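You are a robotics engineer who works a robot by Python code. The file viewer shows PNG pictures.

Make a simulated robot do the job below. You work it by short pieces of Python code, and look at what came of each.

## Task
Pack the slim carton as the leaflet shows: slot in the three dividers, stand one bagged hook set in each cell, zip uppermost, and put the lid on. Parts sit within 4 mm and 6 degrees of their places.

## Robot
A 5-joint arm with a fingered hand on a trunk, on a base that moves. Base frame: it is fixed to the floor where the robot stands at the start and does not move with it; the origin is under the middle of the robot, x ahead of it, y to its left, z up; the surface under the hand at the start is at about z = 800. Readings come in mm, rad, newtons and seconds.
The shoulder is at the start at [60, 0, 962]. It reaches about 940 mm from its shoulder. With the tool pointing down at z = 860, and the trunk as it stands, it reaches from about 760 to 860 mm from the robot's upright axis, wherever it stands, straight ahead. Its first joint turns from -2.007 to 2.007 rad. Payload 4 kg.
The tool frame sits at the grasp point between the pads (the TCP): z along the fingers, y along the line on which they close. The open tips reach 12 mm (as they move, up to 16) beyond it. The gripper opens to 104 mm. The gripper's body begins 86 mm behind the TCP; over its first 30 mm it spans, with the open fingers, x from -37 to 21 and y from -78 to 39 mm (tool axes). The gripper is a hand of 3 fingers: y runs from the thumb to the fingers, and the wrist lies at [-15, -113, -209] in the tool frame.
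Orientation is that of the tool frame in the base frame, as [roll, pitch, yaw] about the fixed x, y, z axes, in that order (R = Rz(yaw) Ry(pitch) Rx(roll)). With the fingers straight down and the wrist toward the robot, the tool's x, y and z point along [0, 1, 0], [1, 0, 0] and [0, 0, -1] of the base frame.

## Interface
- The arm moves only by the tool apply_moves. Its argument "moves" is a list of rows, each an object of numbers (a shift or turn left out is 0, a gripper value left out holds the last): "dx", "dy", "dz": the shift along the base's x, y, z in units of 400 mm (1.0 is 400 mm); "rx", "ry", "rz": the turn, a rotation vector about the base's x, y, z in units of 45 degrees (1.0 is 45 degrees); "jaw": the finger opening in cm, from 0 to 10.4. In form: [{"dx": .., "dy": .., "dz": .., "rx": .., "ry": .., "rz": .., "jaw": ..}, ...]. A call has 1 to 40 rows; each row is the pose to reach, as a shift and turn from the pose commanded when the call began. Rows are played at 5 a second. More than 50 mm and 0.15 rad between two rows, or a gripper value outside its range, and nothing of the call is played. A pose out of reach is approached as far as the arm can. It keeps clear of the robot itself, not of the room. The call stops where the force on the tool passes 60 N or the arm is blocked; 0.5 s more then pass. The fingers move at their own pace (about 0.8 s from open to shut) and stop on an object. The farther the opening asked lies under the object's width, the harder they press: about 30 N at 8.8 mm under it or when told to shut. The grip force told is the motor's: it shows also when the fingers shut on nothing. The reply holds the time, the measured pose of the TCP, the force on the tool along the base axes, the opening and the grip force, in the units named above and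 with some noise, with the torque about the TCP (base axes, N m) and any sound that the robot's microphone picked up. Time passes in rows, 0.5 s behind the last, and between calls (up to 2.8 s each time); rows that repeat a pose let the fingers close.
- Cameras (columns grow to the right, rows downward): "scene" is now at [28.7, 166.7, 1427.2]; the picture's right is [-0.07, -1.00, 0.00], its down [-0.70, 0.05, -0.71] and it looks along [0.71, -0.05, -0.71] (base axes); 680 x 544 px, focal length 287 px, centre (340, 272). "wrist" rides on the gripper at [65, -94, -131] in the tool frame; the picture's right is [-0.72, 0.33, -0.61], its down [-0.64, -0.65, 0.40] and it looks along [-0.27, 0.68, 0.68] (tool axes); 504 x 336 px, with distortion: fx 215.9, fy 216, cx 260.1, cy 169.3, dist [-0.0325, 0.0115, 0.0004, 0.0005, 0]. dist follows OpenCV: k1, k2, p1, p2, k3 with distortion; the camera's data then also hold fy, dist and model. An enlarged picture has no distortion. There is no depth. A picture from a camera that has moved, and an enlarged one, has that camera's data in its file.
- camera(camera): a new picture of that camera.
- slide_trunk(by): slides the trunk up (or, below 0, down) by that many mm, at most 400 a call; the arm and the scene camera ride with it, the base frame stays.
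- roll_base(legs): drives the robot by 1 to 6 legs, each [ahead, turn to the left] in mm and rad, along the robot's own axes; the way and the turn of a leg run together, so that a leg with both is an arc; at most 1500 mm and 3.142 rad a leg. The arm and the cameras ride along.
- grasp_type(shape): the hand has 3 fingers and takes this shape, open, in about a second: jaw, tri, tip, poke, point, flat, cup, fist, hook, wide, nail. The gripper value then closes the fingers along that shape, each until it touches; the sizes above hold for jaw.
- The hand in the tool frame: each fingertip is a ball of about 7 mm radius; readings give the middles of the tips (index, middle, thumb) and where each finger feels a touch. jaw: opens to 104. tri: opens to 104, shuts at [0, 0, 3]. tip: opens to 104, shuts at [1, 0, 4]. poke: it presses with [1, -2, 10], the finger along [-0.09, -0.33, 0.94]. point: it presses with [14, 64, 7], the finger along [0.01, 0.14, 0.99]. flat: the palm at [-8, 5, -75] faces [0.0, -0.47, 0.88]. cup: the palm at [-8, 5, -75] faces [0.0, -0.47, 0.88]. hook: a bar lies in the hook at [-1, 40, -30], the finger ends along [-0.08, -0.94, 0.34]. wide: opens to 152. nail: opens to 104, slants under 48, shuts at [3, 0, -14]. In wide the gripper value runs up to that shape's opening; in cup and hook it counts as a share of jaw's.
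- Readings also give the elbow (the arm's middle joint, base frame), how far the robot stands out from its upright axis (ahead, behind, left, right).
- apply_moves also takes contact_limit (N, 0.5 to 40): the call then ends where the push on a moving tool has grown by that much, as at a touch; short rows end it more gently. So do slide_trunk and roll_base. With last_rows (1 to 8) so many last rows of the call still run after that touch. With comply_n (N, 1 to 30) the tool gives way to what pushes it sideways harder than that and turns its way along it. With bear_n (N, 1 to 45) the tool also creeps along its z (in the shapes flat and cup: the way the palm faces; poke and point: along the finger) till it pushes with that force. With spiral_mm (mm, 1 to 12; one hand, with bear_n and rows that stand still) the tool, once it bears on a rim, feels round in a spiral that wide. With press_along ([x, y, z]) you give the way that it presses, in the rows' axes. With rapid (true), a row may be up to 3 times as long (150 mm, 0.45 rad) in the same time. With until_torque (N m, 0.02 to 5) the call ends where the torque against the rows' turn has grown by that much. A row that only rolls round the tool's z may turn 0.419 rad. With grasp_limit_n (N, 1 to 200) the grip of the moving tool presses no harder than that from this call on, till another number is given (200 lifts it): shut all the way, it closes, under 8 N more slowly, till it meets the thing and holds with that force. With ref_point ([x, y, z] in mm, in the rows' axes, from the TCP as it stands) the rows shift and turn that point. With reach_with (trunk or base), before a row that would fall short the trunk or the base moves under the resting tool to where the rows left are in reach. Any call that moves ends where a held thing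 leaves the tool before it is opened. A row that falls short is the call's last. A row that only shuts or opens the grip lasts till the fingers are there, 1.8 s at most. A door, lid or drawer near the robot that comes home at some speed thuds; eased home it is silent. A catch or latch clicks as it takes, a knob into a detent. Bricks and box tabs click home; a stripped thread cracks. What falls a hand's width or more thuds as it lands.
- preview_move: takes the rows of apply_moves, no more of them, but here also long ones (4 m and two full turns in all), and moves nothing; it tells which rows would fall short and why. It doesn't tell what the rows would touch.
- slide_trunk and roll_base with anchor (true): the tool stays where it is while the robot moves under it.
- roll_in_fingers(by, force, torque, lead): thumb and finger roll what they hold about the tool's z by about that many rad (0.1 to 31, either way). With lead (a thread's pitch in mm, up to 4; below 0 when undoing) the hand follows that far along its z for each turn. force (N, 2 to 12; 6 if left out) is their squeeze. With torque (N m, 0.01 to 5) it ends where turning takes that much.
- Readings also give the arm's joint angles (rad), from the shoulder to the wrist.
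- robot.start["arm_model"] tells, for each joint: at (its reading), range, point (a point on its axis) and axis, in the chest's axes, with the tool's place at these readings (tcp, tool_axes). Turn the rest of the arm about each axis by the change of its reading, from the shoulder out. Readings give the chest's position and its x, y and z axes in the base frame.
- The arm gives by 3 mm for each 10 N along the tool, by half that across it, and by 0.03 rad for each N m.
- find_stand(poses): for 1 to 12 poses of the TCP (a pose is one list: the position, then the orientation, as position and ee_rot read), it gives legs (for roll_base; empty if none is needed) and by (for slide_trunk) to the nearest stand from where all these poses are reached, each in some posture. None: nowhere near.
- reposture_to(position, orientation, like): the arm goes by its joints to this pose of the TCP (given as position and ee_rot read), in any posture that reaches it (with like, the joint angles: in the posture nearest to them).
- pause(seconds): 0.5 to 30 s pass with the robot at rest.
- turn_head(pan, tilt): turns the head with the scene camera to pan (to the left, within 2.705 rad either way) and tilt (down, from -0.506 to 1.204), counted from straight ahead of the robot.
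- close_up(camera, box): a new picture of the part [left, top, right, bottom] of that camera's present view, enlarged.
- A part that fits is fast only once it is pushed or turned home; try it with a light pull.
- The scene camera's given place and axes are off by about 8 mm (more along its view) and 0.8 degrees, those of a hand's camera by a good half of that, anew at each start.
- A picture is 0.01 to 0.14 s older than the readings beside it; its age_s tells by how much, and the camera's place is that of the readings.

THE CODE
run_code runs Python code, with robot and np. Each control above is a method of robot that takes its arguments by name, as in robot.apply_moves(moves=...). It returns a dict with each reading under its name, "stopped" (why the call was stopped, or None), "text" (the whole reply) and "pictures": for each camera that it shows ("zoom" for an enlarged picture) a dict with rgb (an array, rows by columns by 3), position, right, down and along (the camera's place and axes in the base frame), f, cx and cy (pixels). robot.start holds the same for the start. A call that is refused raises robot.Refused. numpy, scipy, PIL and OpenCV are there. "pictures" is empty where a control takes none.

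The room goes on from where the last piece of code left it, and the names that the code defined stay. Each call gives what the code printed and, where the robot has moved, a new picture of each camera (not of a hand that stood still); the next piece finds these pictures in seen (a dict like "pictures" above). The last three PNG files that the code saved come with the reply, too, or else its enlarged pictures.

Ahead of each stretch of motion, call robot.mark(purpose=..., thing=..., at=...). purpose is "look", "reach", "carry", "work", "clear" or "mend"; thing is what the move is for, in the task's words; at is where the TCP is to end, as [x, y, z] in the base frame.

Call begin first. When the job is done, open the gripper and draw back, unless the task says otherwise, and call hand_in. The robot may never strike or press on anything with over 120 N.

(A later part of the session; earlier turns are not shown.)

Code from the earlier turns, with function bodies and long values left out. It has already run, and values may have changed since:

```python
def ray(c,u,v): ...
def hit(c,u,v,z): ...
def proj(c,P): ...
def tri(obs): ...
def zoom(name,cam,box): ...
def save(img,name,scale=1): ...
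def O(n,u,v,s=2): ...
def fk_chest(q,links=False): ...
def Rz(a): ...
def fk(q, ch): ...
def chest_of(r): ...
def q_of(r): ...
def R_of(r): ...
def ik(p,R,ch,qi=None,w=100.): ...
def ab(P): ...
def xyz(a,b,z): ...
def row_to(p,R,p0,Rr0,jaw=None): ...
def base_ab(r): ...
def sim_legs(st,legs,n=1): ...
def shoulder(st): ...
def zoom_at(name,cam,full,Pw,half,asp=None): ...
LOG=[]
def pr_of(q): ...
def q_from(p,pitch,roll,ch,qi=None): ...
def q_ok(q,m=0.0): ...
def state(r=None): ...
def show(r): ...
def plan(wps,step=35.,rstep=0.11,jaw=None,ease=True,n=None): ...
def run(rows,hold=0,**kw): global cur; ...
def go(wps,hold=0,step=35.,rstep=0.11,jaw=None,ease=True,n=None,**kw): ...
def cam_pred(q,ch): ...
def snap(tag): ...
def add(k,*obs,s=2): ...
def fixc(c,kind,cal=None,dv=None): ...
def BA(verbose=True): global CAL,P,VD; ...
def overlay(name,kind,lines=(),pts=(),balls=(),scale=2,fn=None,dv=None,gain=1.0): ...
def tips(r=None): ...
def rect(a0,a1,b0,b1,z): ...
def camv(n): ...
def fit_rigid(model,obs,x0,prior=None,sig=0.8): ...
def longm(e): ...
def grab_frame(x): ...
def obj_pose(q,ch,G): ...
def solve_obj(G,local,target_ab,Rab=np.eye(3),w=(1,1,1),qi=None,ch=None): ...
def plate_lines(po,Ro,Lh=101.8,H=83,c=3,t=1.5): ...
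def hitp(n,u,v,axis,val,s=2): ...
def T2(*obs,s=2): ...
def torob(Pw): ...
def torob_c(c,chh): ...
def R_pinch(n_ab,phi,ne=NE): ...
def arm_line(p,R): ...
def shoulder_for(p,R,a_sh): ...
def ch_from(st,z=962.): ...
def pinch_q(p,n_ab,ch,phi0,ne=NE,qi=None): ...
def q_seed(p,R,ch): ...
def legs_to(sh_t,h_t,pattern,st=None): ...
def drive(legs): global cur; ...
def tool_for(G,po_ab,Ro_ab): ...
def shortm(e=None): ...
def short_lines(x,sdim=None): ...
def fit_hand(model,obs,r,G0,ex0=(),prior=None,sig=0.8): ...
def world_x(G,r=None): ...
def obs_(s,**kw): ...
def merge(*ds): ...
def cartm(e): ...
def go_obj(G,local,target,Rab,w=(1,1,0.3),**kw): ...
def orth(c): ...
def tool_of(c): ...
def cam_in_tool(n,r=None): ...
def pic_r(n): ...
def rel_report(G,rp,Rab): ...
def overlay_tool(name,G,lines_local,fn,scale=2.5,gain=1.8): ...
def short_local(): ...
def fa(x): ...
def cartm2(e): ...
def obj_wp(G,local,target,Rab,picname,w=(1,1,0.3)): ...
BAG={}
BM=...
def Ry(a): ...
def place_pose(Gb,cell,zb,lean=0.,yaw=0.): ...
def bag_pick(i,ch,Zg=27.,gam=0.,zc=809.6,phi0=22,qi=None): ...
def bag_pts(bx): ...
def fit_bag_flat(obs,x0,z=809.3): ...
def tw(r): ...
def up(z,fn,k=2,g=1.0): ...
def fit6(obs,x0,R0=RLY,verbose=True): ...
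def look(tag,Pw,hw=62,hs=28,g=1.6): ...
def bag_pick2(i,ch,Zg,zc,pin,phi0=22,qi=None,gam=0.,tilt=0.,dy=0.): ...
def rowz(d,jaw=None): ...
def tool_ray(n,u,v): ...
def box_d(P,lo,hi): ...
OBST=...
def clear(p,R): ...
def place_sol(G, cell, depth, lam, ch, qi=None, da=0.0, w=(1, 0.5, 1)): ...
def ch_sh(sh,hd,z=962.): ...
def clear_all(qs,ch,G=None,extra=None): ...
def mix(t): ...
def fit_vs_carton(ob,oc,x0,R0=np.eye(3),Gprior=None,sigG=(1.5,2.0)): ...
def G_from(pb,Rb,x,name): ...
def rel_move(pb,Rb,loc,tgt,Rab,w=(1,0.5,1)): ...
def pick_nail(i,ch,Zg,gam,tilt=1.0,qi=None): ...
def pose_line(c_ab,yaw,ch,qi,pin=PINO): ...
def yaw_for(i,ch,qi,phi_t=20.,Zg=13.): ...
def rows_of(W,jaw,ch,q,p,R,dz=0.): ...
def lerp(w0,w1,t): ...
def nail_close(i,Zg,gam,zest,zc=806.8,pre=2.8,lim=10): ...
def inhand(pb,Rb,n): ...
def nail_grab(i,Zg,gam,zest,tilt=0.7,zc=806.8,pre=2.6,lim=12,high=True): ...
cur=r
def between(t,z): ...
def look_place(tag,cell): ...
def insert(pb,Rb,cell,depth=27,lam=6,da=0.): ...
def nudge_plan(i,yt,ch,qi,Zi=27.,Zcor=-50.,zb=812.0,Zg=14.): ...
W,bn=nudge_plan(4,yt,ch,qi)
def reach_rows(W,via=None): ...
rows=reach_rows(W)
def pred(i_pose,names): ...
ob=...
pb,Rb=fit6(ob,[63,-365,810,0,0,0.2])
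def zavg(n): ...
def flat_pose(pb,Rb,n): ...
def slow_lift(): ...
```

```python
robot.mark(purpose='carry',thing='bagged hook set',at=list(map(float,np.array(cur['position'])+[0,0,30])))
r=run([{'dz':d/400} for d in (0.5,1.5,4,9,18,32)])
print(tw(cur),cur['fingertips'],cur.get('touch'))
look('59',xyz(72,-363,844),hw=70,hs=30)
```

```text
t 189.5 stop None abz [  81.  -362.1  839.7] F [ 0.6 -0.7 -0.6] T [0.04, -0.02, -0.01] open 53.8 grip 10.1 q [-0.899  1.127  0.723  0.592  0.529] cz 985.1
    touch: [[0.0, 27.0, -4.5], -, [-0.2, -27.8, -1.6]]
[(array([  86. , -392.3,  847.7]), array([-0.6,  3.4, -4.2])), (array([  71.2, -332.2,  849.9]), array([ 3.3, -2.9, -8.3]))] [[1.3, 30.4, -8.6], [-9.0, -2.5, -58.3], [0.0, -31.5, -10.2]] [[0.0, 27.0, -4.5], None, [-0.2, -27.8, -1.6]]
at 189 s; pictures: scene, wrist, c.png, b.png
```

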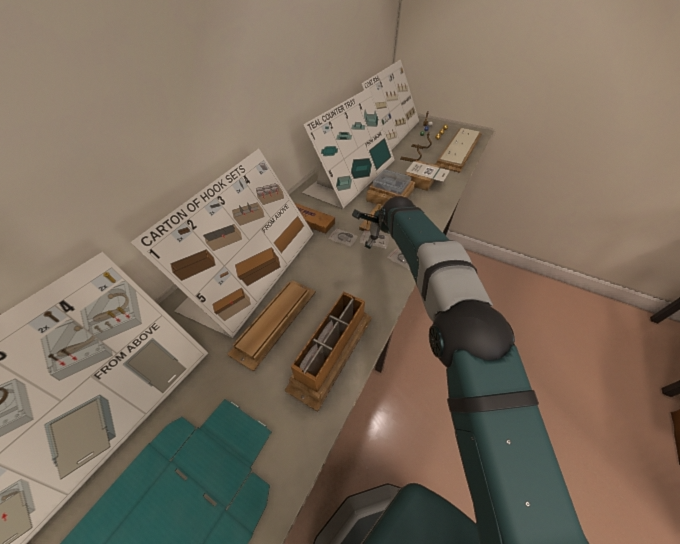

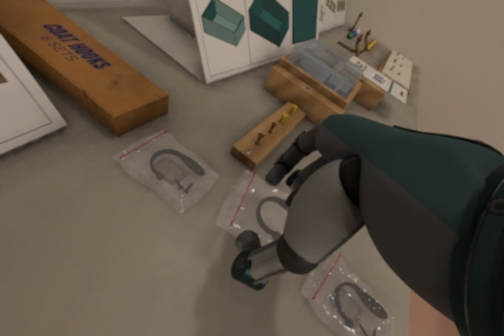

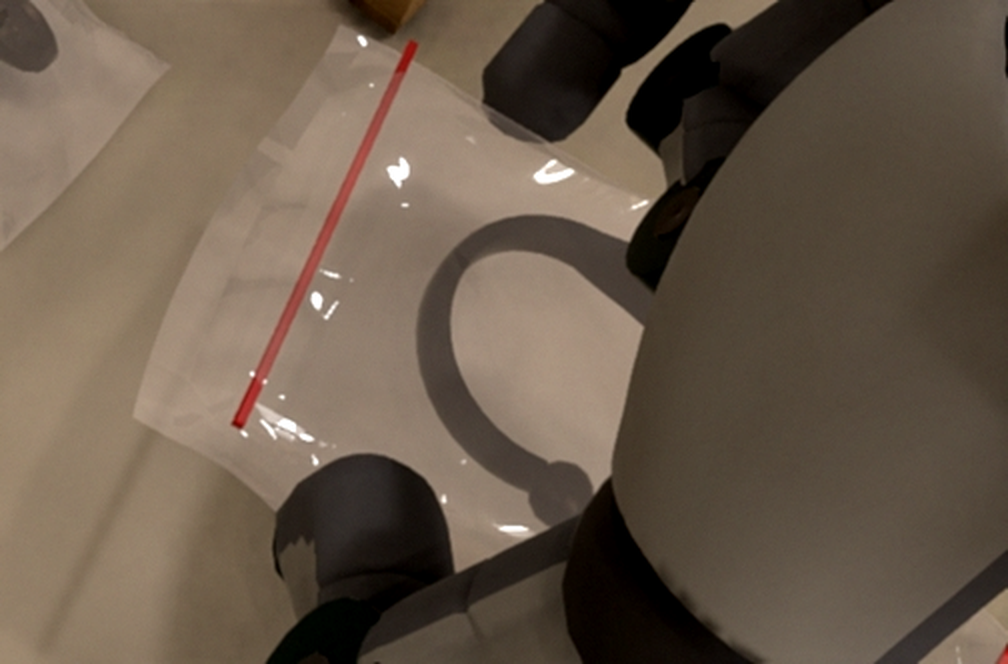

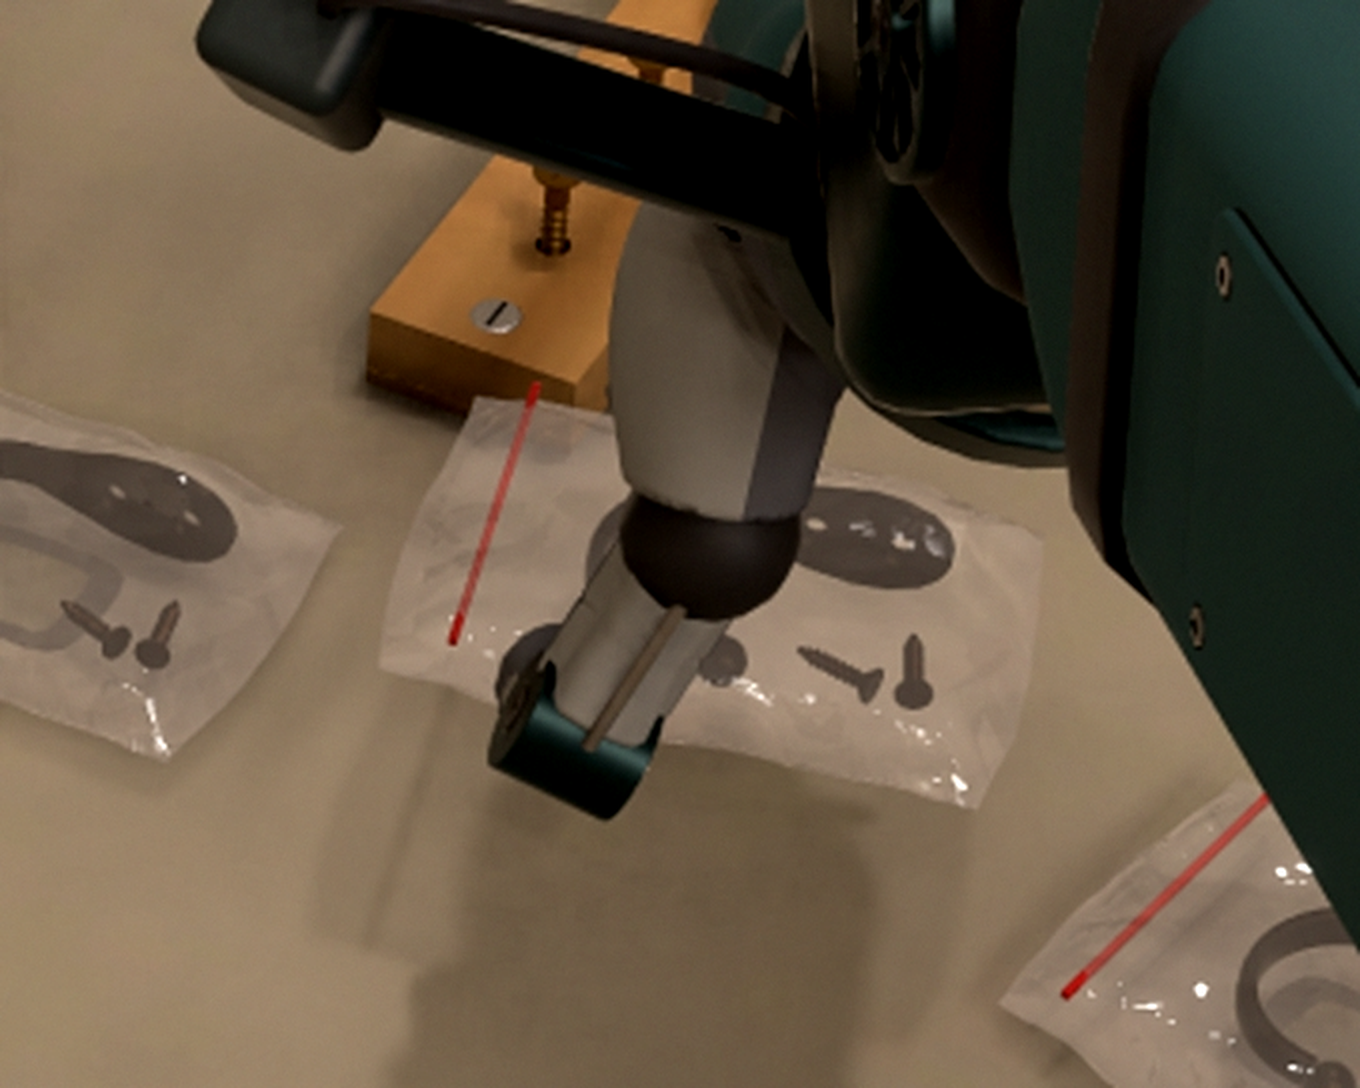

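```python
ob=obs_(2,zL=[('v59a',238,427),('v59h',454,642)],zR=[('v59a',413,43),('v59h',536,384)],tl=[('v59a',133,414),('v59h',380,667)],tr=[('v59a',339,26),('v59h',475,397)],bl=[('v59h',976,809)],br=[('v59h',1044,541)],ball=[('v59a',560,493),('v59h',722,661)])
pb,Rb=fit6(ob,[63,-365,842,0,0,0.2]); G4=inhand(pb,Rb,'v59a')
def carry_rows(G,cell,ch2=None,lam=3,hgt=-9):
    ch,q,p,R=state(); ch2=ch if ch2 is None else ch2
    wp,e,qh=place_sol(G,cell,hgt,lam,ch2); ph,Rh=fk(qh,ch); print('pre-place',qh.round(2),e.round(1),ab(wp[0]).round(1))
    p0r=np.array(pr_of(q)); p1r=np.array(pr_of(qh)); mx=lambda t: tuple(p0r*(1-t)+p1r*t)
    def bt(t,z): P_=p*(1-t)+ph*t; P_[2]=z; return P_
    wps=[(bt(0.12,895),*mx(0.1)),(bt(0.42,958),*mx(0.42)),(bt(0.78,980),*mx(0.82)),(ph,*p1r)]
    rows,qs=plan(wps,step=36,rstep=0.115); ca=clear_all(qs,ch,G); print(len(rows),{k:v for k,v in ca.items() if v[0]<40},np.max(qs,0).round(2))
    return rows,ca,wp
rows,ca,wp=carry_rows(G4,'MN')
if cur['finger_force']>6 and ca['carton'][0]>10 and ca['bag-carton'][0]>6:
    robot.mark(purpose='carry',thing='bagged hook set',at=list(map(float,wp[0])))
    r=run(rows); look_place('60','MN')
```

```text
pos [  61.9 -364.   844.1] rot deg [ 0.7 -3.7 14. ] off [-0.8  0.9  0.5] res [-0.7 -1.4 -0.5 -0.3 -0.  -0.5  0.9  0.4  0.9  1.   0.8 -0.6 -0.1  0.   0.6  0.8  0.2  0.7 -1.5 -1.3 -0.   1.1 -0.5  0.3 -0.5  0.6  0.3]
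G [-15.8   0.4 -10.1] rel lean 15.3 skew -1.9 tilt 0.7
tip [ -2.7 -30.6  15.9] touch [  1.6 -27.1  15.8]
tip [-4.6 31.3 16.3] touch [ 3.8 27.6 18.3]
pre-place [-1.19  0.53  2.55 -1.66  1.73] [ 0. -0. -0.] [ -7.5   0.7 963.1]
17 {'bag-carton': (8.3, 16)} [-0.9   1.03  2.55  0.51  1.73]
t 193.2 stop None abz [ -7.9   1.9 961.9] F [ 0.1 -1.  -1. ] T [-0.02, 0.06, 0.01] open 53.8 grip 9.7 q [-1.19   0.536  2.548 -1.665  1.723] cz 985.1
    touch: [[-0.6, 27.3, -5.2], -, [1.2, -27.7, -1.3]]
at 193 s; pictures: scene, wrist, c.png, b.png, a.png
```

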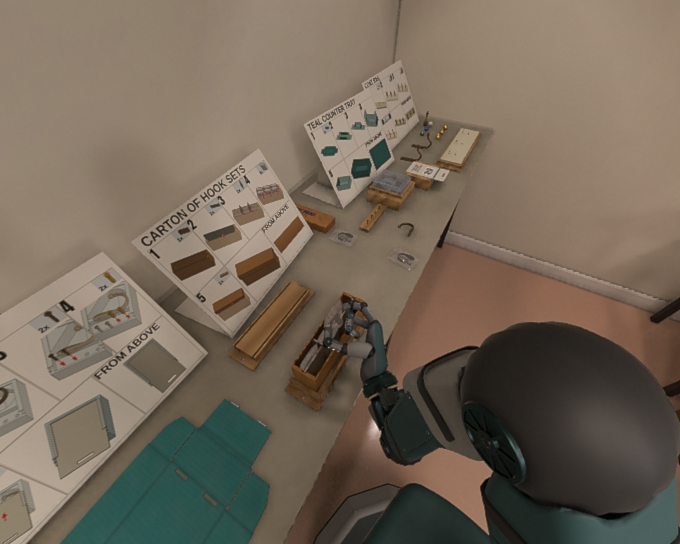

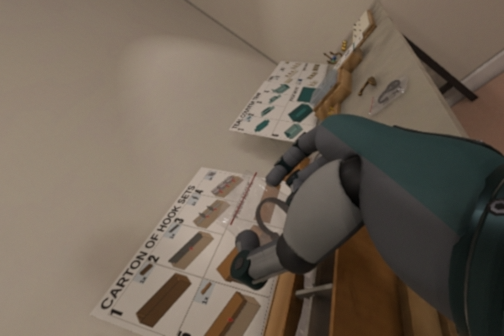

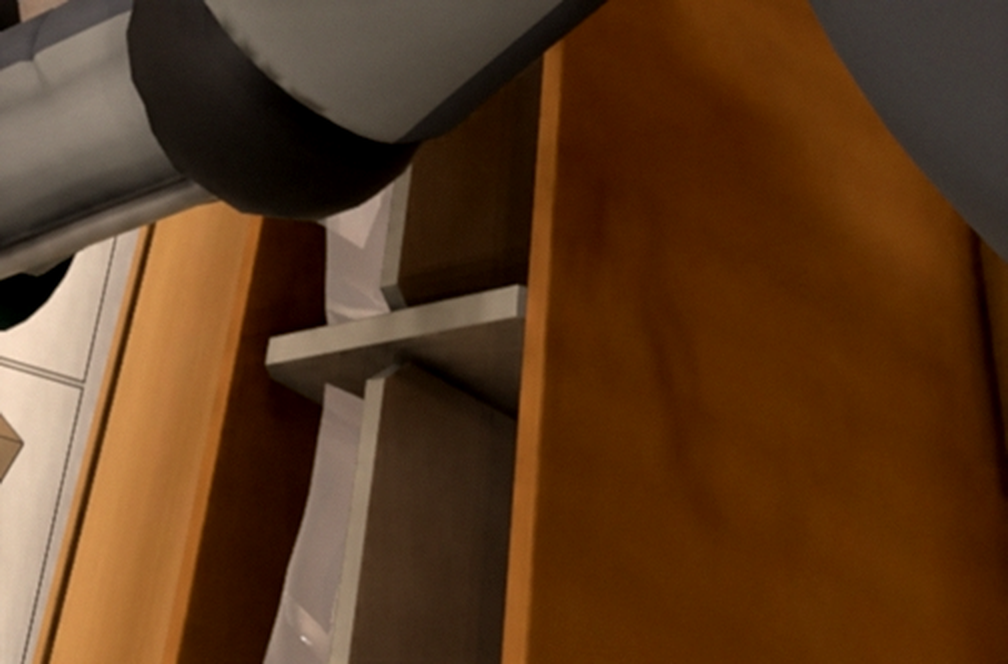

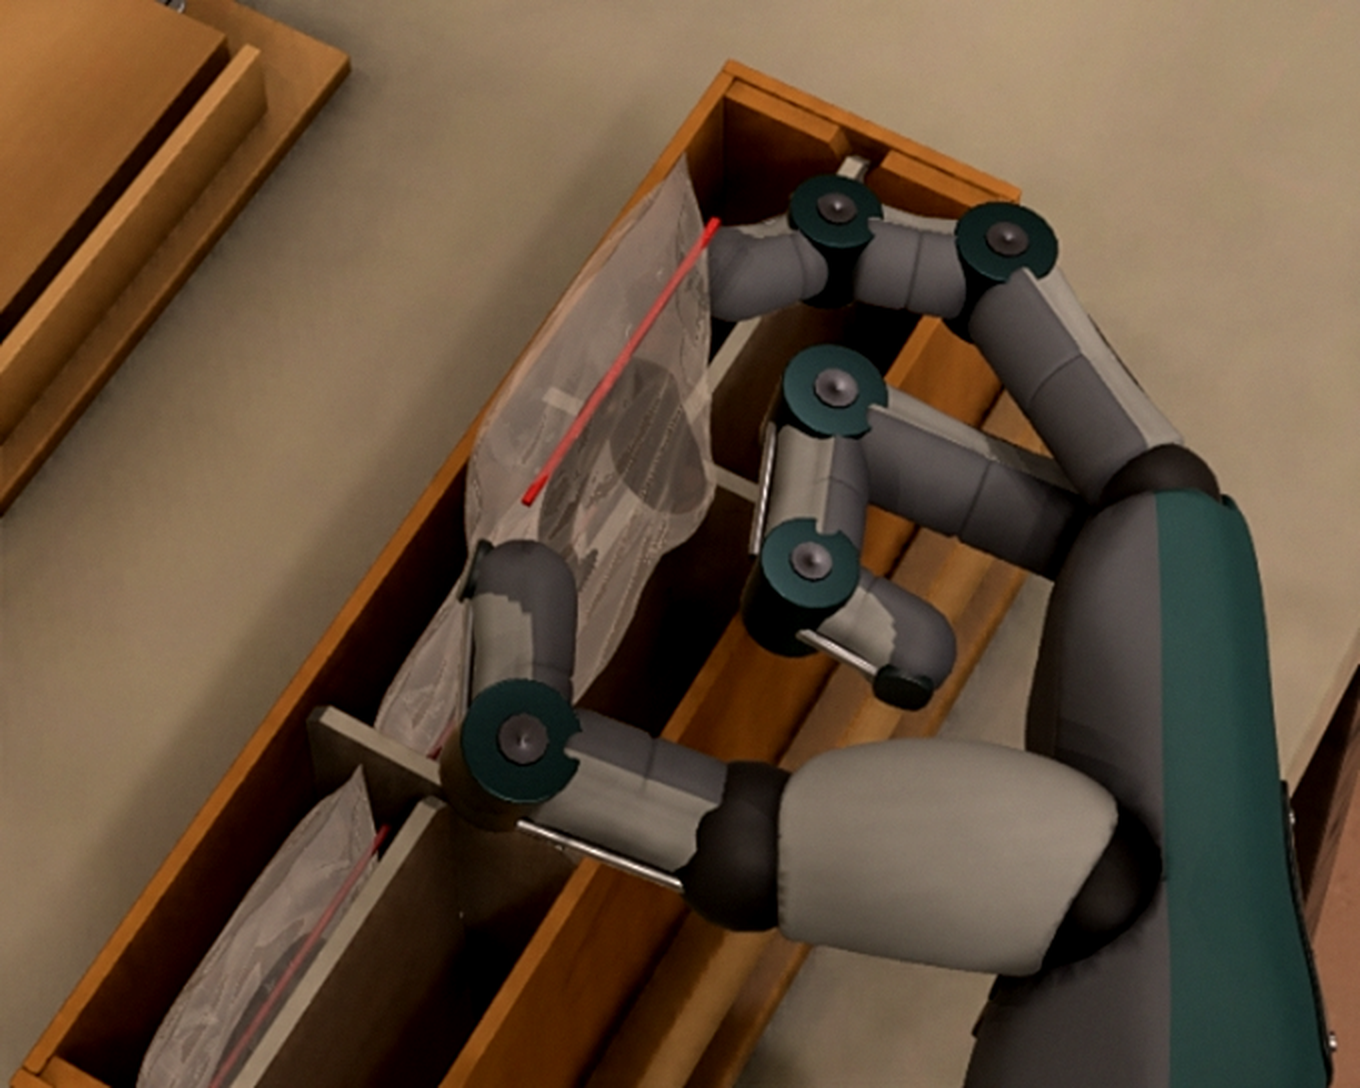

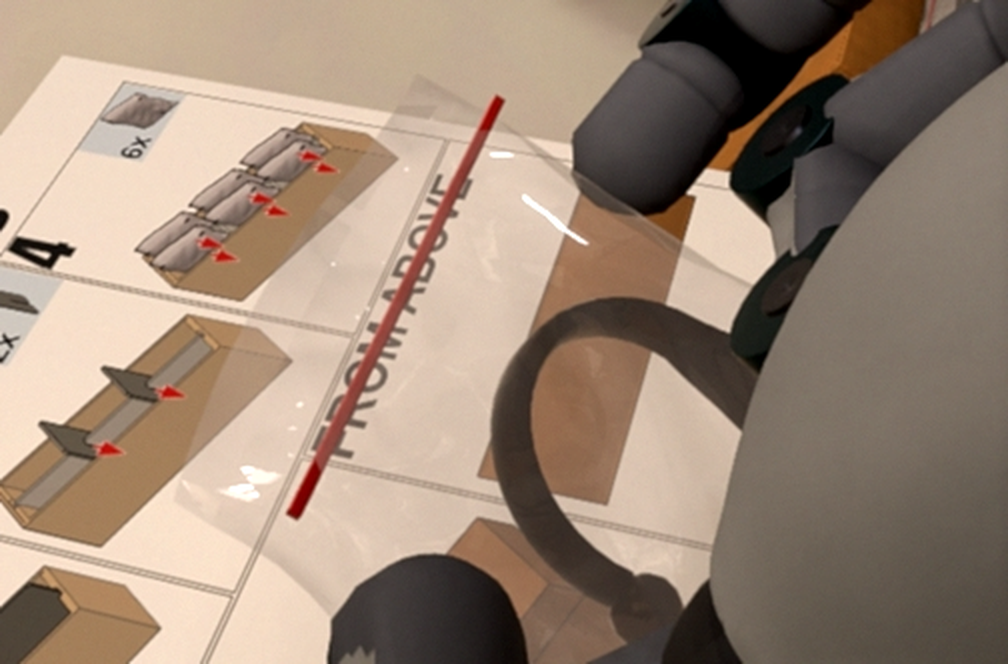

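```python
ob=obs_(2,zL=[('v60b',292,517),('v60h',528,501)],zR=[('v60b',500,98),('v60h',716,221)],bl=[('v60a',362,248)],tr=[('v60h',684,155),('v60b',415,75)],tl=[('v60b',176,497)],ball=[('v60b',647,609)])
oc=obs_(2,s1L=[('v60a',373,378),('v60h',432,801)],s1R=[('v60a',389,287)],h1fR=[('v60a',270,338),('v60h',329,706)],h1fL=[('v60a',266,365),('v60h',320,722)],h1nR=[('v60a',518,285)],h1nL=[('v60a',516,318)],fR=[('v60h',728,60)],nR=[('v60h',1021,192)])
pb,Rb,x=fit_vs_carton(ob,oc,[-16,0,945,0,0,0],Gprior=G4)
print('bl',(pb+Rb@BM['bl']).round(1),'br',(pb+Rb@BM['br']).round(1))
for nm,uv in [('near in',(526,300)),('near out',(546,300))]:
    print(nm,(hitp('v60a',*uv,2,896.5+x[8])-x[6:9]).round(1))
wpa,Gc=rel_move(pb,Rb,[0,0,-40.5],[-16.9,0.8,899.],Ry(np.radians(2)))
wp,Gc=rel_move(pb,Rb,[0,0,-40.5+29],[-16.3,0.8,896.5],Ry(np.radians(4)))
```

```text
pos [-13.8   0.7 943.7] rot deg [1.3 0.3 0.7] offw [-0.5  2.3 -1.6] offs [ 1.1  1.5 -0.6] 
res [-0.  -1.3  0.2  0.6  0.1 -0.8  1.  -0.9  0.5  0.1 -0.4 -1.8  0.5 -0.2 -0.2  1.5 -0.3  1.7  0.7 -0.4 -1.7  0.8 -1.  -2.   0.3  0.3  1.1 -0.2 -0.1  0.1  0.3
 -0.5 -0.1  0.6 -0.2 -0.1  0.1  1.6 -0.4  0.8 -0.3  1.3 -0.9  0.6  0.8 -0.3  0.4  0.6 -0.   0.8 -1.4  0.4]
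bottom seam centre [-10.2   1.7 903.2] shoulder centre [-13.9   1.3 915.7]
bl [-10.8  30.6 903.7] br [ -8.7 -26.6 902.8]
near in [-28.   35.1 896.5]
near out [-30.8  35.5 896.5]
shift [-1.2  0.5 -4.4] q [-1.19  0.54  2.55 -1.66  1.69] err [-0.   0.   0.3] {'carton': (36.7, 8), 'holder': (89.2, 42), 'table': (84.5, 56), 'rack': (186.8, 3), 'board': (418.6, 2), 'screws': (433.4, 2), 'lid': (415.9, 1)}
shift [ -0.6   0.5 -36.1] q [-1.19  0.64  2.53 -1.71  1.66] err [-0.   0.   0.1] {'carton': (7.1, 8), 'holder': (65.9, 22), 'table': (61.4, 56), 'rack': (167.0, 3), 'board': (409.9, 2), 'screws': (426.6, 2), 'lid': (407.4, 1)}
at 193 s; pictures: none, as the robot has not moved
```

```python
r=insert(pb,Rb,'MN',30,4)
F=np.linalg.norm(cur['force'])
if r['stopped'] is None and F<1.8 and cur['finger_force']>6:
    w,s=snap('v61'); zh=zoom_at('t','scene',s,xyz(-16,1,912),45); up(zh,'/tmp/a.png',2,1.6)
print(F)
```

```text
shift [-0.2  0.5 -4.6] q [-1.19  0.53  2.56 -1.64  1.68] err [-0.   0.   0.2] {'carton': (37.0, 8), 'holder': (90.2, 42), 'table': (86.4, 56), 'rack': (186.1, 3), 'board': (418.5, 2), 'screws': (433.2, 2), 'lid': (415.4, 1)}
shift [ -0.5   0.5 -37.1] q [-1.19  0.64  2.53 -1.71  1.66] err [-0.   0.   0.1] {'carton': (6.2, 8), 'holder': (65.0, 22), 'table': (60.5, 56), 'rack': (166.3, 3), 'board': (409.6, 2), 'screws': (426.3, 2), 'lid': (407.1, 1)}
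t 194.6 stop None abz [ -6.6   1.7 940.8] F [-0.3 -0.9 -0.1] T [0.01, -0.03, 0.02] open 53.8 grip 10.0 q [-1.19   0.588  2.539 -1.684  1.676] cz 985.1
    touch: [[0.7, 27.3, -5.4], -, [0.5, -28.1, -1.9]]
    out of reach, approached as far as the arm can: row 4 (row 4: the arm would meet the robot's body; short by 8.0 mm and 0.0 rad)
0.9110433579144299
at 195 s; pictures: scene, wrist, a.png
```

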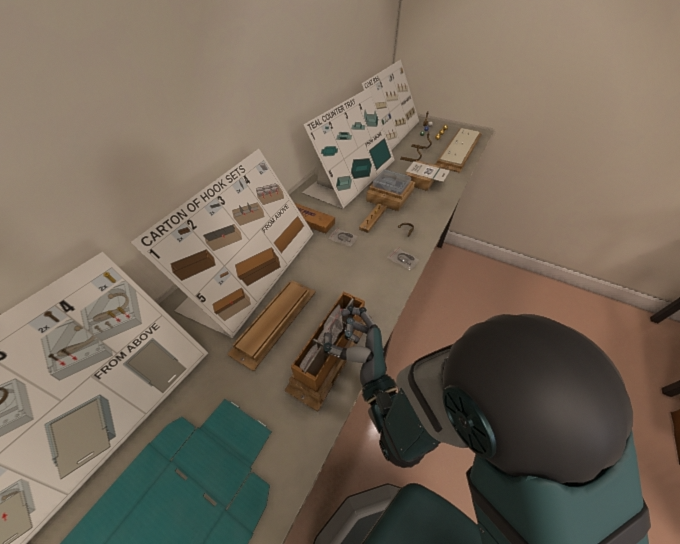

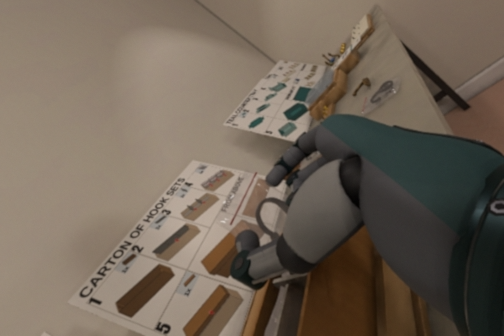

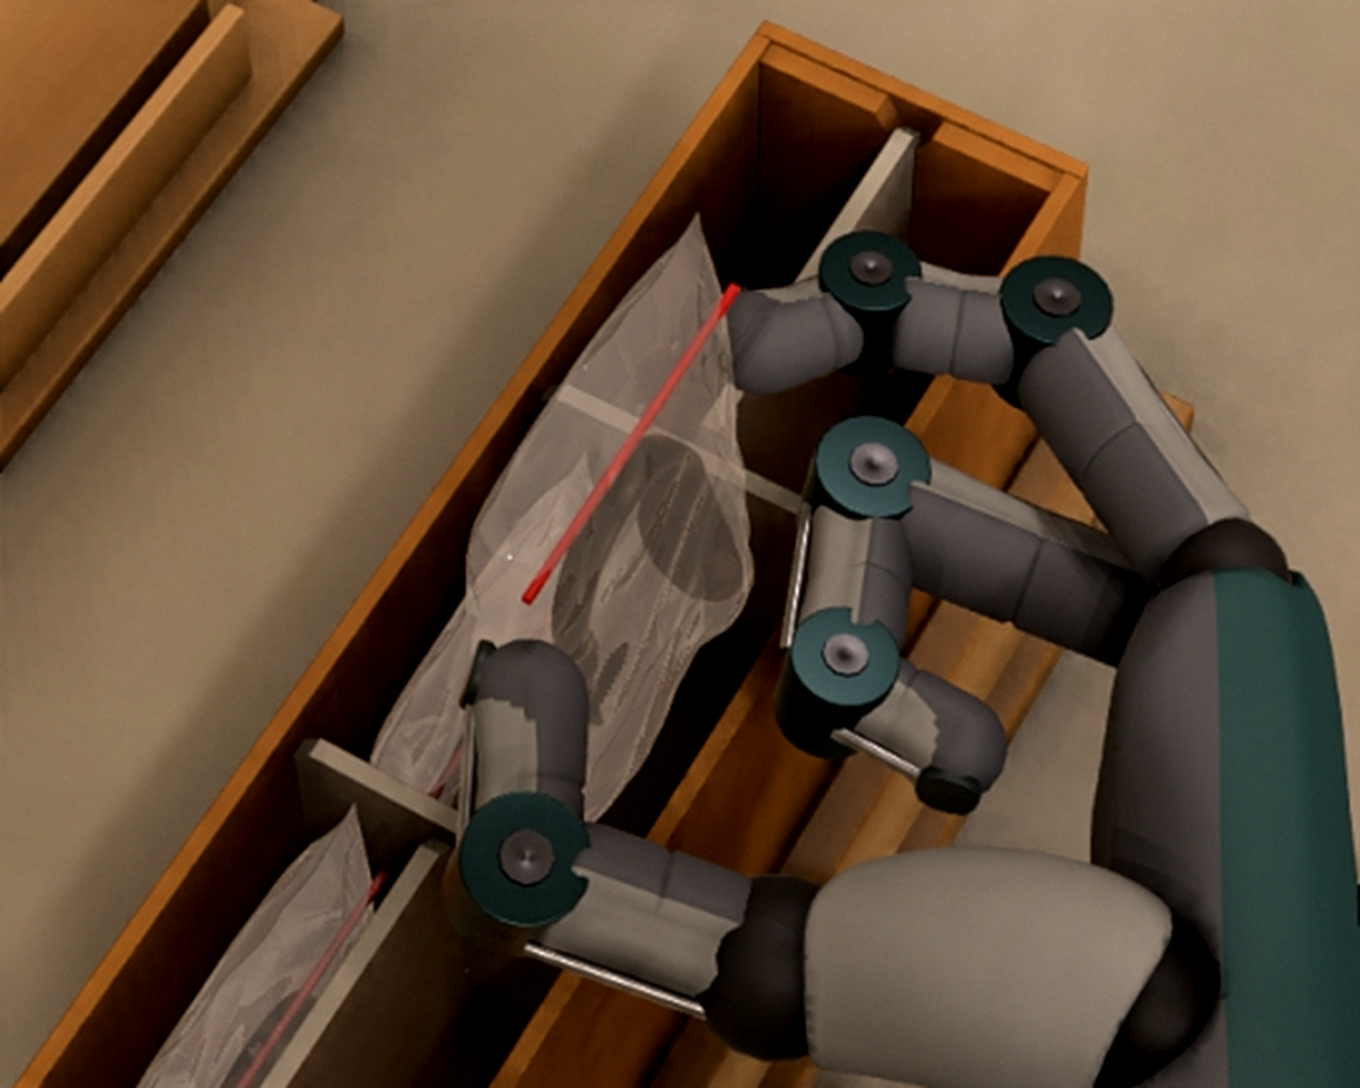

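```python
robot.mark(purpose='carry',thing='bagged hook set',at=list(map(float,np.array(cur['position'])-[0,0,15])))
r=robot.slide_trunk(by=-15,contact_limit=2.5); cur=r; LOG.append(r); show(r)
w,s=snap('v62'); zh=zoom_at('t','scene',s,xyz(-16,1,912),45); up(zh,'/tmp/a.png',2,1.6)
```

```text
t 196.1 stop None abz [ -6.    1.5 926.2] F [ 0.2  0.1 -0.5] T [0.02, 0.03, 0.01] open 53.8 grip 9.8 q [-1.19   0.599  2.534 -1.689  1.676] cz 972.6
    touch: [[-0.4, 26.6, -4.9], -, [0.9, -28.2, -1.8]]
at 196 s; pictures: scene, wrist, a.png
```

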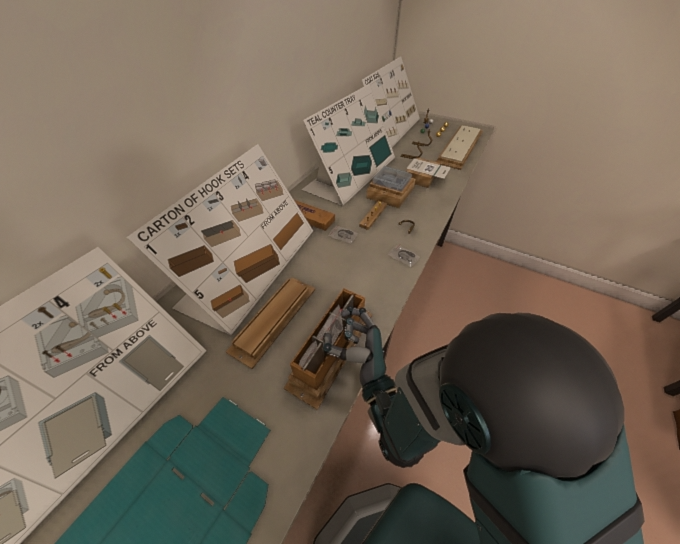

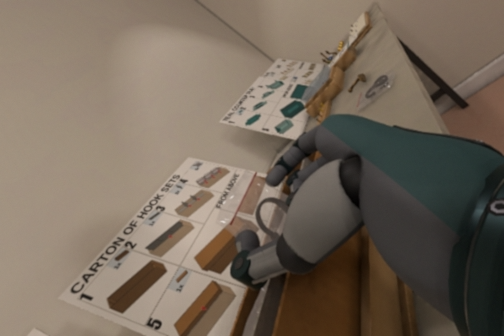

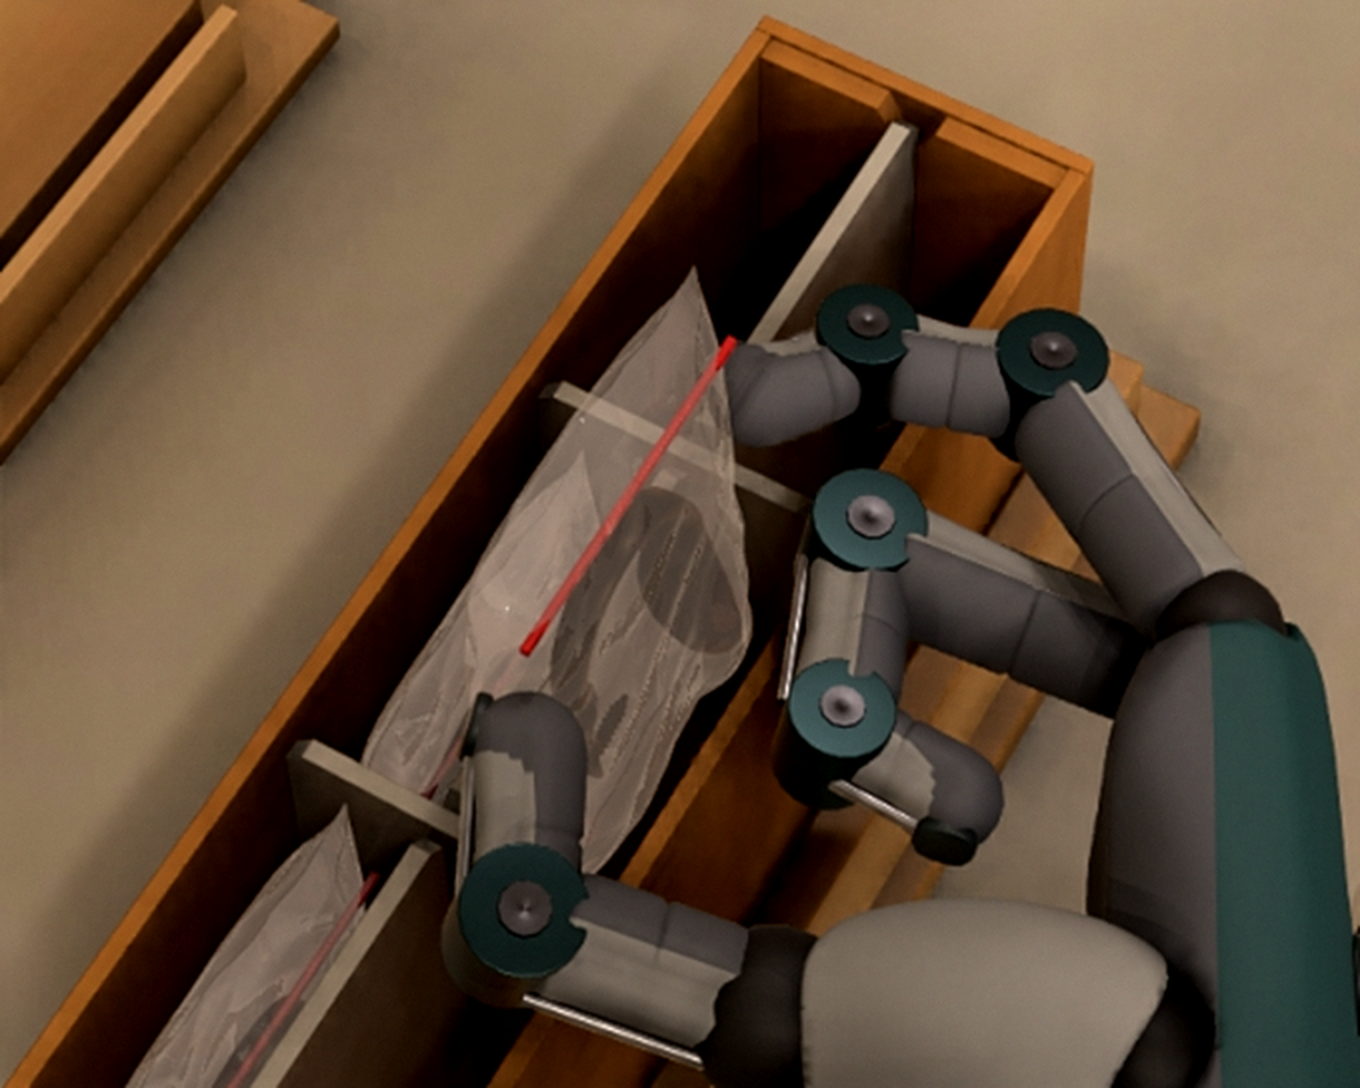

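```python
robot.mark(purpose='clear',thing='bagged hook set',at=list(map(float,cur['position'])))
r=run([{'jaw':6.6}])
w,s=snap('v63'); zh=zoom_at('t','scene',s,xyz(-16,1,900),45); up(zh,'/tmp/a.png',1,1.6)
ch,q,p,R=state(); qi=np.array([-0.75,0.9,1.0,0.5,0.55])
BAG[3]=np.array([-37.8,-365.8,np.radians(-10.8)])
yt=yaw_for(3,ch,qi); W,bn=nudge_plan(3,yt,ch,qi,Zcor=-46.)
rows=reach_rows(W); pv=robot.preview_move(moves=rows); print(pv['text'][:300])
```

```text
t 197.3 stop None abz [ -6.1   1.7 926.4] F [ 0.2 -0.2  0.4] T [0.03, 0.02, -0.02] open 65.5 grip 0.1 q [-1.19   0.599  2.534 -1.689  1.676] cz 972.6
    mean force: [-0.05, -0.03, 0.15]
c0 [ -21.4 -367.3] c1 [ -11.8 -345.4] c2 [ -22.7 -351.7] bag -> [ -37.2 -353. ] 5.2
25 {'carton': (28.0, 0, 8), 'holder': (82.9, 0, 34), 'table': (7.0, 20, 3), 'rack': (175.1, 0, 3), 'board': (118.8, 23, 1), 'screws': (134.4, 23, 1), 'lid': (234.2, 22, 0)} [-0.79  0.92  2.54  0.39  1.64] [-0.79  0.88  1.27  0.27  0.55]
every row is in reach
fingertips at the last pose, as now bent (base frame): [[583.0, -392.0, 809.0], [546.0, -360.0, 851.0], [558.0, -317.0, 810.0]]
at 197 s; pictures: scene, wrist, a.png
```

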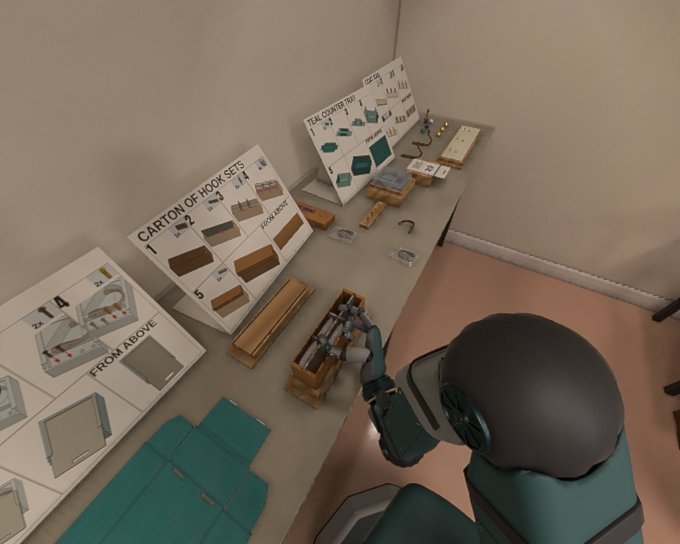

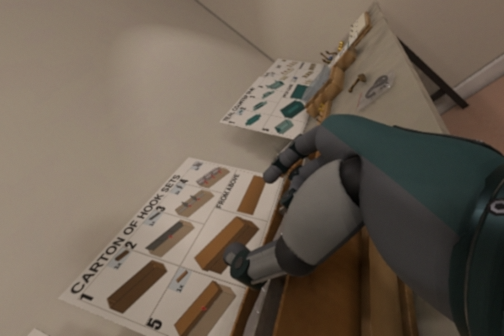

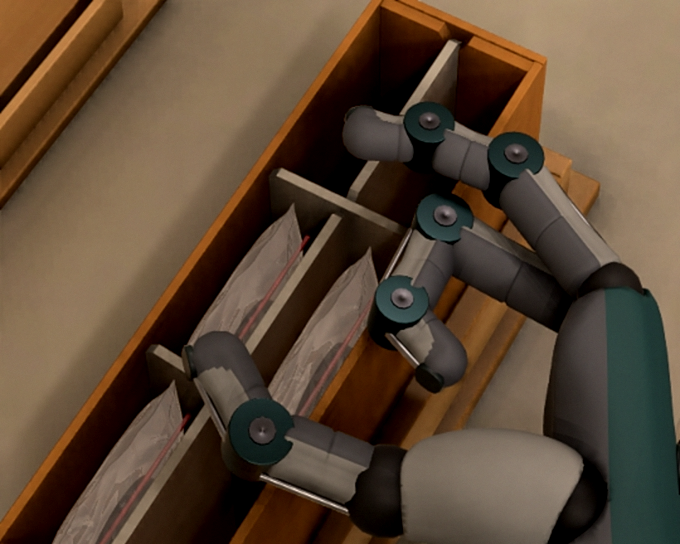

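```python
robot.mark(purpose='reach',thing='bagged hook set',at=list(map(float,W[3][0])))
r=run(rows); print(tw(cur))
look('64',xyz(bn[0]+9,bn[1],812),hw=70,hs=30)
```

```text
t 202.7 stop None abz [ -21.9 -352.2  808.6] F [-0.3  0.6  0. ] T [0.0, 0.0, 0.03] open 61.7 grip 0.1 q [-0.796  0.873  1.274  0.276  0.552] cz 972.6
[(array([ -19.2, -389.4,  811.4]), None), (array([ -25.8, -313.2,  813.3]), None)]
at 203 s; pictures: scene, wrist, c.png, b.png
```

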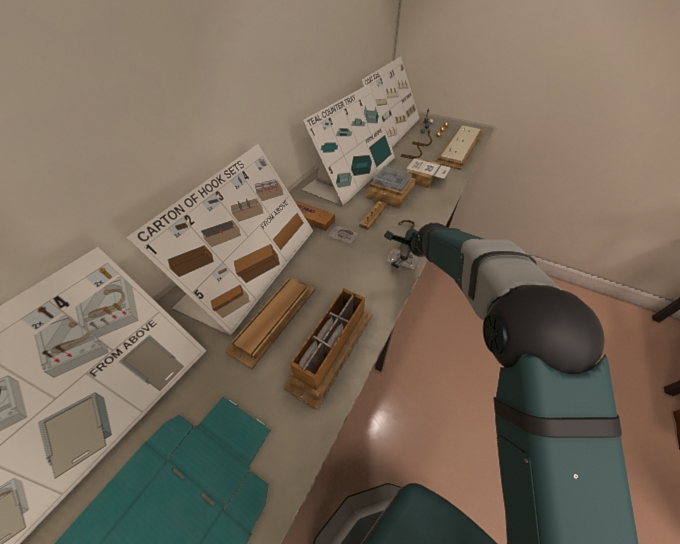

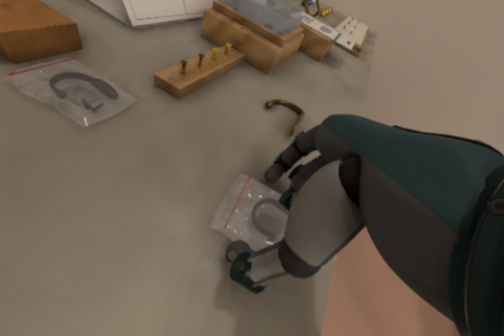

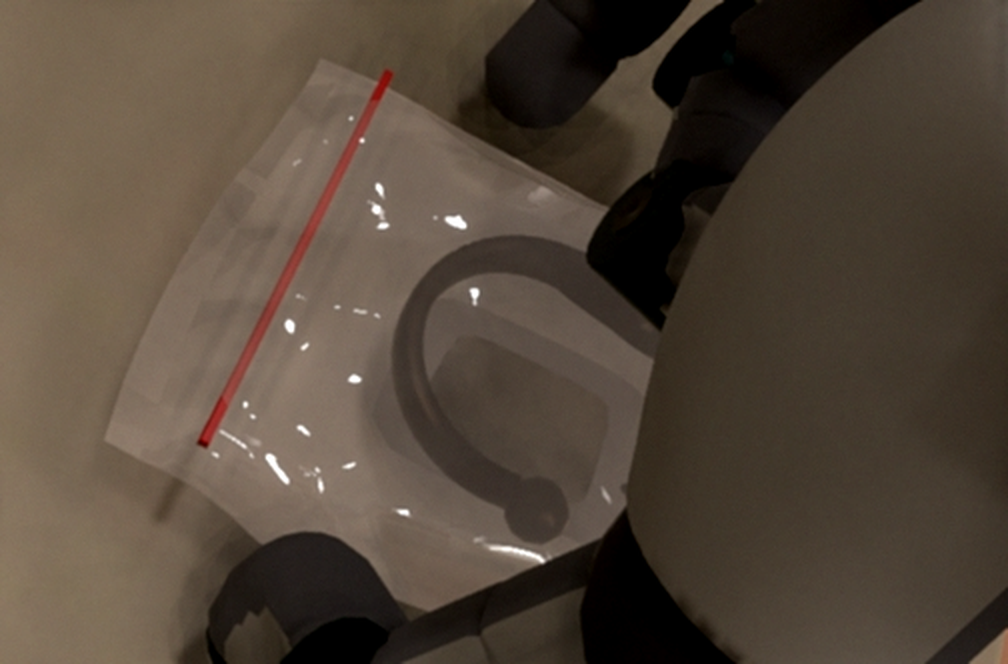

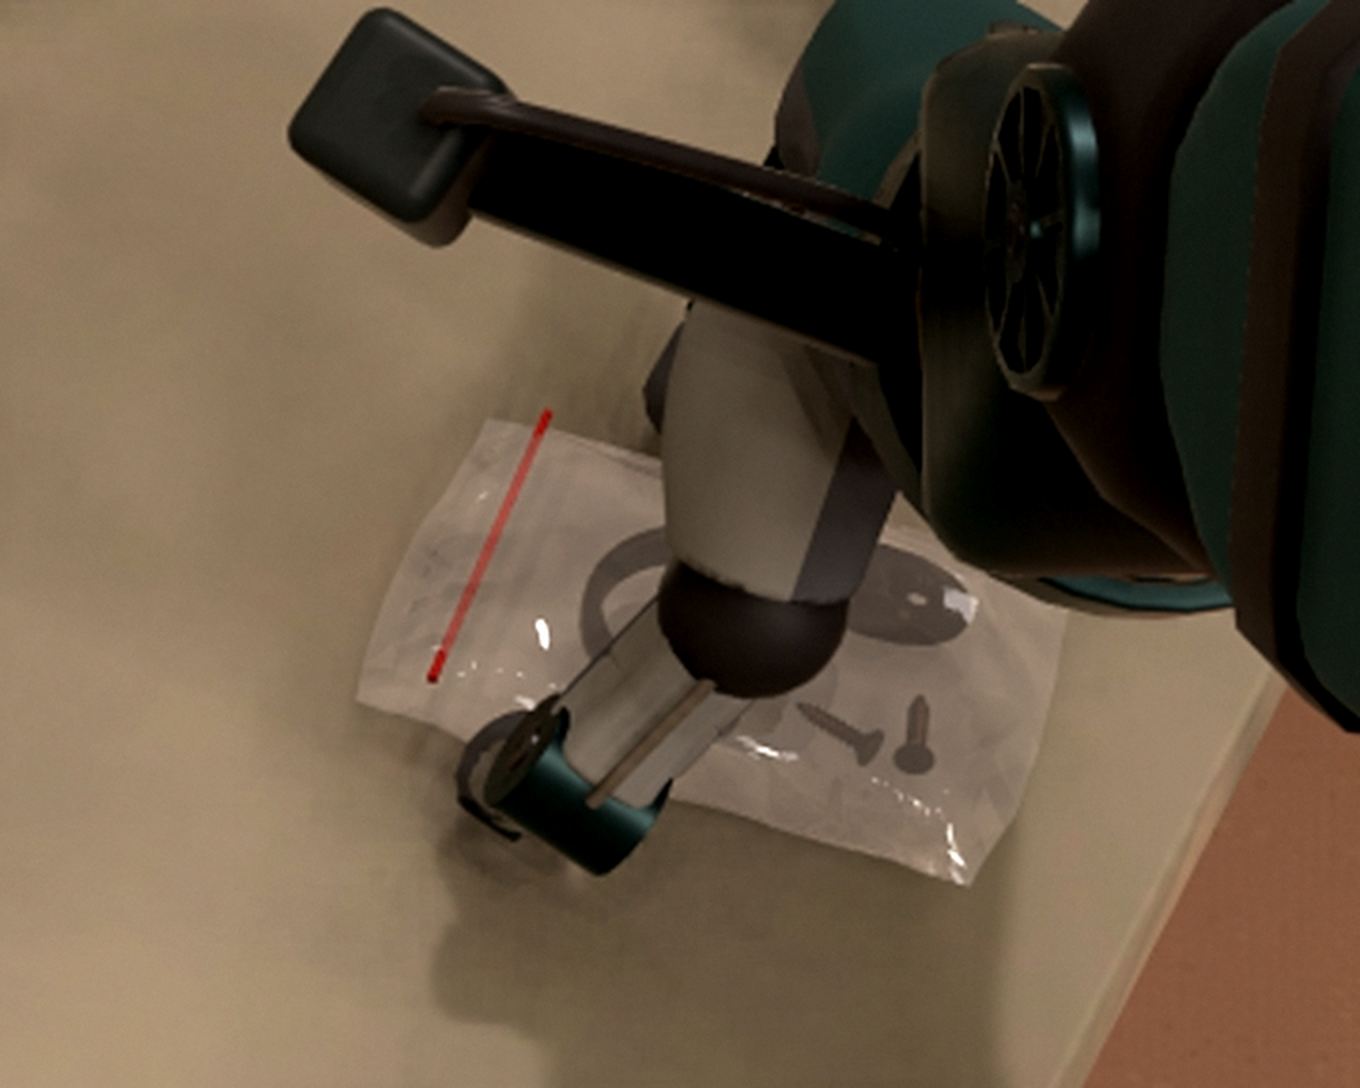

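```python
ob=obs_(2,zL=[('v64a',203,445),('v64h',433,680)],zR=[('v64a',389,72),('v64h',547,413)],tl=[('v64a',104,439),('v64h',357,699)],tr=[('v64a',321,59),('v64h',486,420)],bl=[('v64h',969,885)],ball=[('v64a',537,510)])
pb,Rb=fit6(ob,[-37,-353,810,0,0,0.1]); print(ab(pic_r('v64a')['position']), ab(state()[2]), ab(np.array(cur['position'])))
BAG[3]=flat_pose(pb,Rb,'v64a'); print(BAG[3],np.degrees(BAG[3][2]))
def slow_lift():
    robot.mark(purpose='carry',thing='bagged hook set',at=list(map(float,np.array(cur['position'])+[0,0,4])))
    ds=[1.2,2.2]+[2.2+0.36*k for k in range(1,15)]
    r=run([{'dz':d/400} for d in ds]); print(tw(cur),cur['fingertips'],cur.get('touch')); return r
G3=nail_grab(3,14,0,zavg('v64a'),high=False,lim=10)
if cur['force'][2]>2.0 and cur['finger_force']>2: slow_lift()
look('65',xyz(bn[0]+9,bn[1],814),hw=70,hs=30)
```

```text
pos [ -37.7 -350.3  810.7] rot deg [ 0.1 -0.1  6.3] off [-1.2  0.6 -0.3] res [-0.3 -0.5 -0.6 -0.2  0.  -0.7  0.5 -0.5  0.9  0.6  0.7  0.1 -0.6  0.3 -0.   0.5 -0.6 -0.  -0.1  0.4 -0.8  0.4 -0.2]
[ -21.466 -349.963  808.639] [ -21.234 -350.069  808.625] [ -21.852 -352.219  808.6  ]
[ -37.497 -350.337    0.11 ] 6.290870096572213
phi 19.2 Pc [ -21.9 -349.1  806.8]
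t 204.5 stop None abz [ -19.1 -350.3  802.8] F [-1.1  1.4  6.7] T [0.02, 0.04, -0.01] open 57.6 grip 4.9 q [-0.798  0.89   1.258  0.279  0.532] cz 972.6
    touch: [[-1.5, 30.0, -1.7], -, [-0.9, -30.6, -0.4]]
[(array([ -17.2, -383.4,  808.5]), array([-0.7,  3.1, -4.8])), (array([ -23.7, -315.7,  810.6]), array([ 0.5, -4.2, -7.5]))] [[0.4, 33.1, -6.1], [-8.8, -2.1, -54.2], [1.6, -34.9, -7.5]] [[-1.5, 30.0, -1.7], None, [-0.9, -30.6, -0.4]]
t 208.1 stop None abz [ -21.6 -350.4  805.8] F [0.2 0.7 1. ] T [0.03, 0.0, -0.04] open 54.1 grip 10.4 q [-0.798  0.883  1.258  0.288  0.532] cz 972.6
    touch: [[0.7, 27.5, -5.2], -, [3.7, -28.8, -1.8]]
[(array([ -20.6, -382.1,  813.8]), array([ 1. ,  4.2, -3.1])), (array([ -27.4, -318.8,  815.7]), array([ 5.6, -2.8, -6.8]))] [[0.4, 31.5, -8.6], [-8.4, -1.4, -57.3], [1.0, -32.2, -9.9]] [[0.7, 27.5, -5.2], None, [3.7, -28.8, -1.8]]
at 208 s; pictures: scene, wrist, c.png, b.png
```

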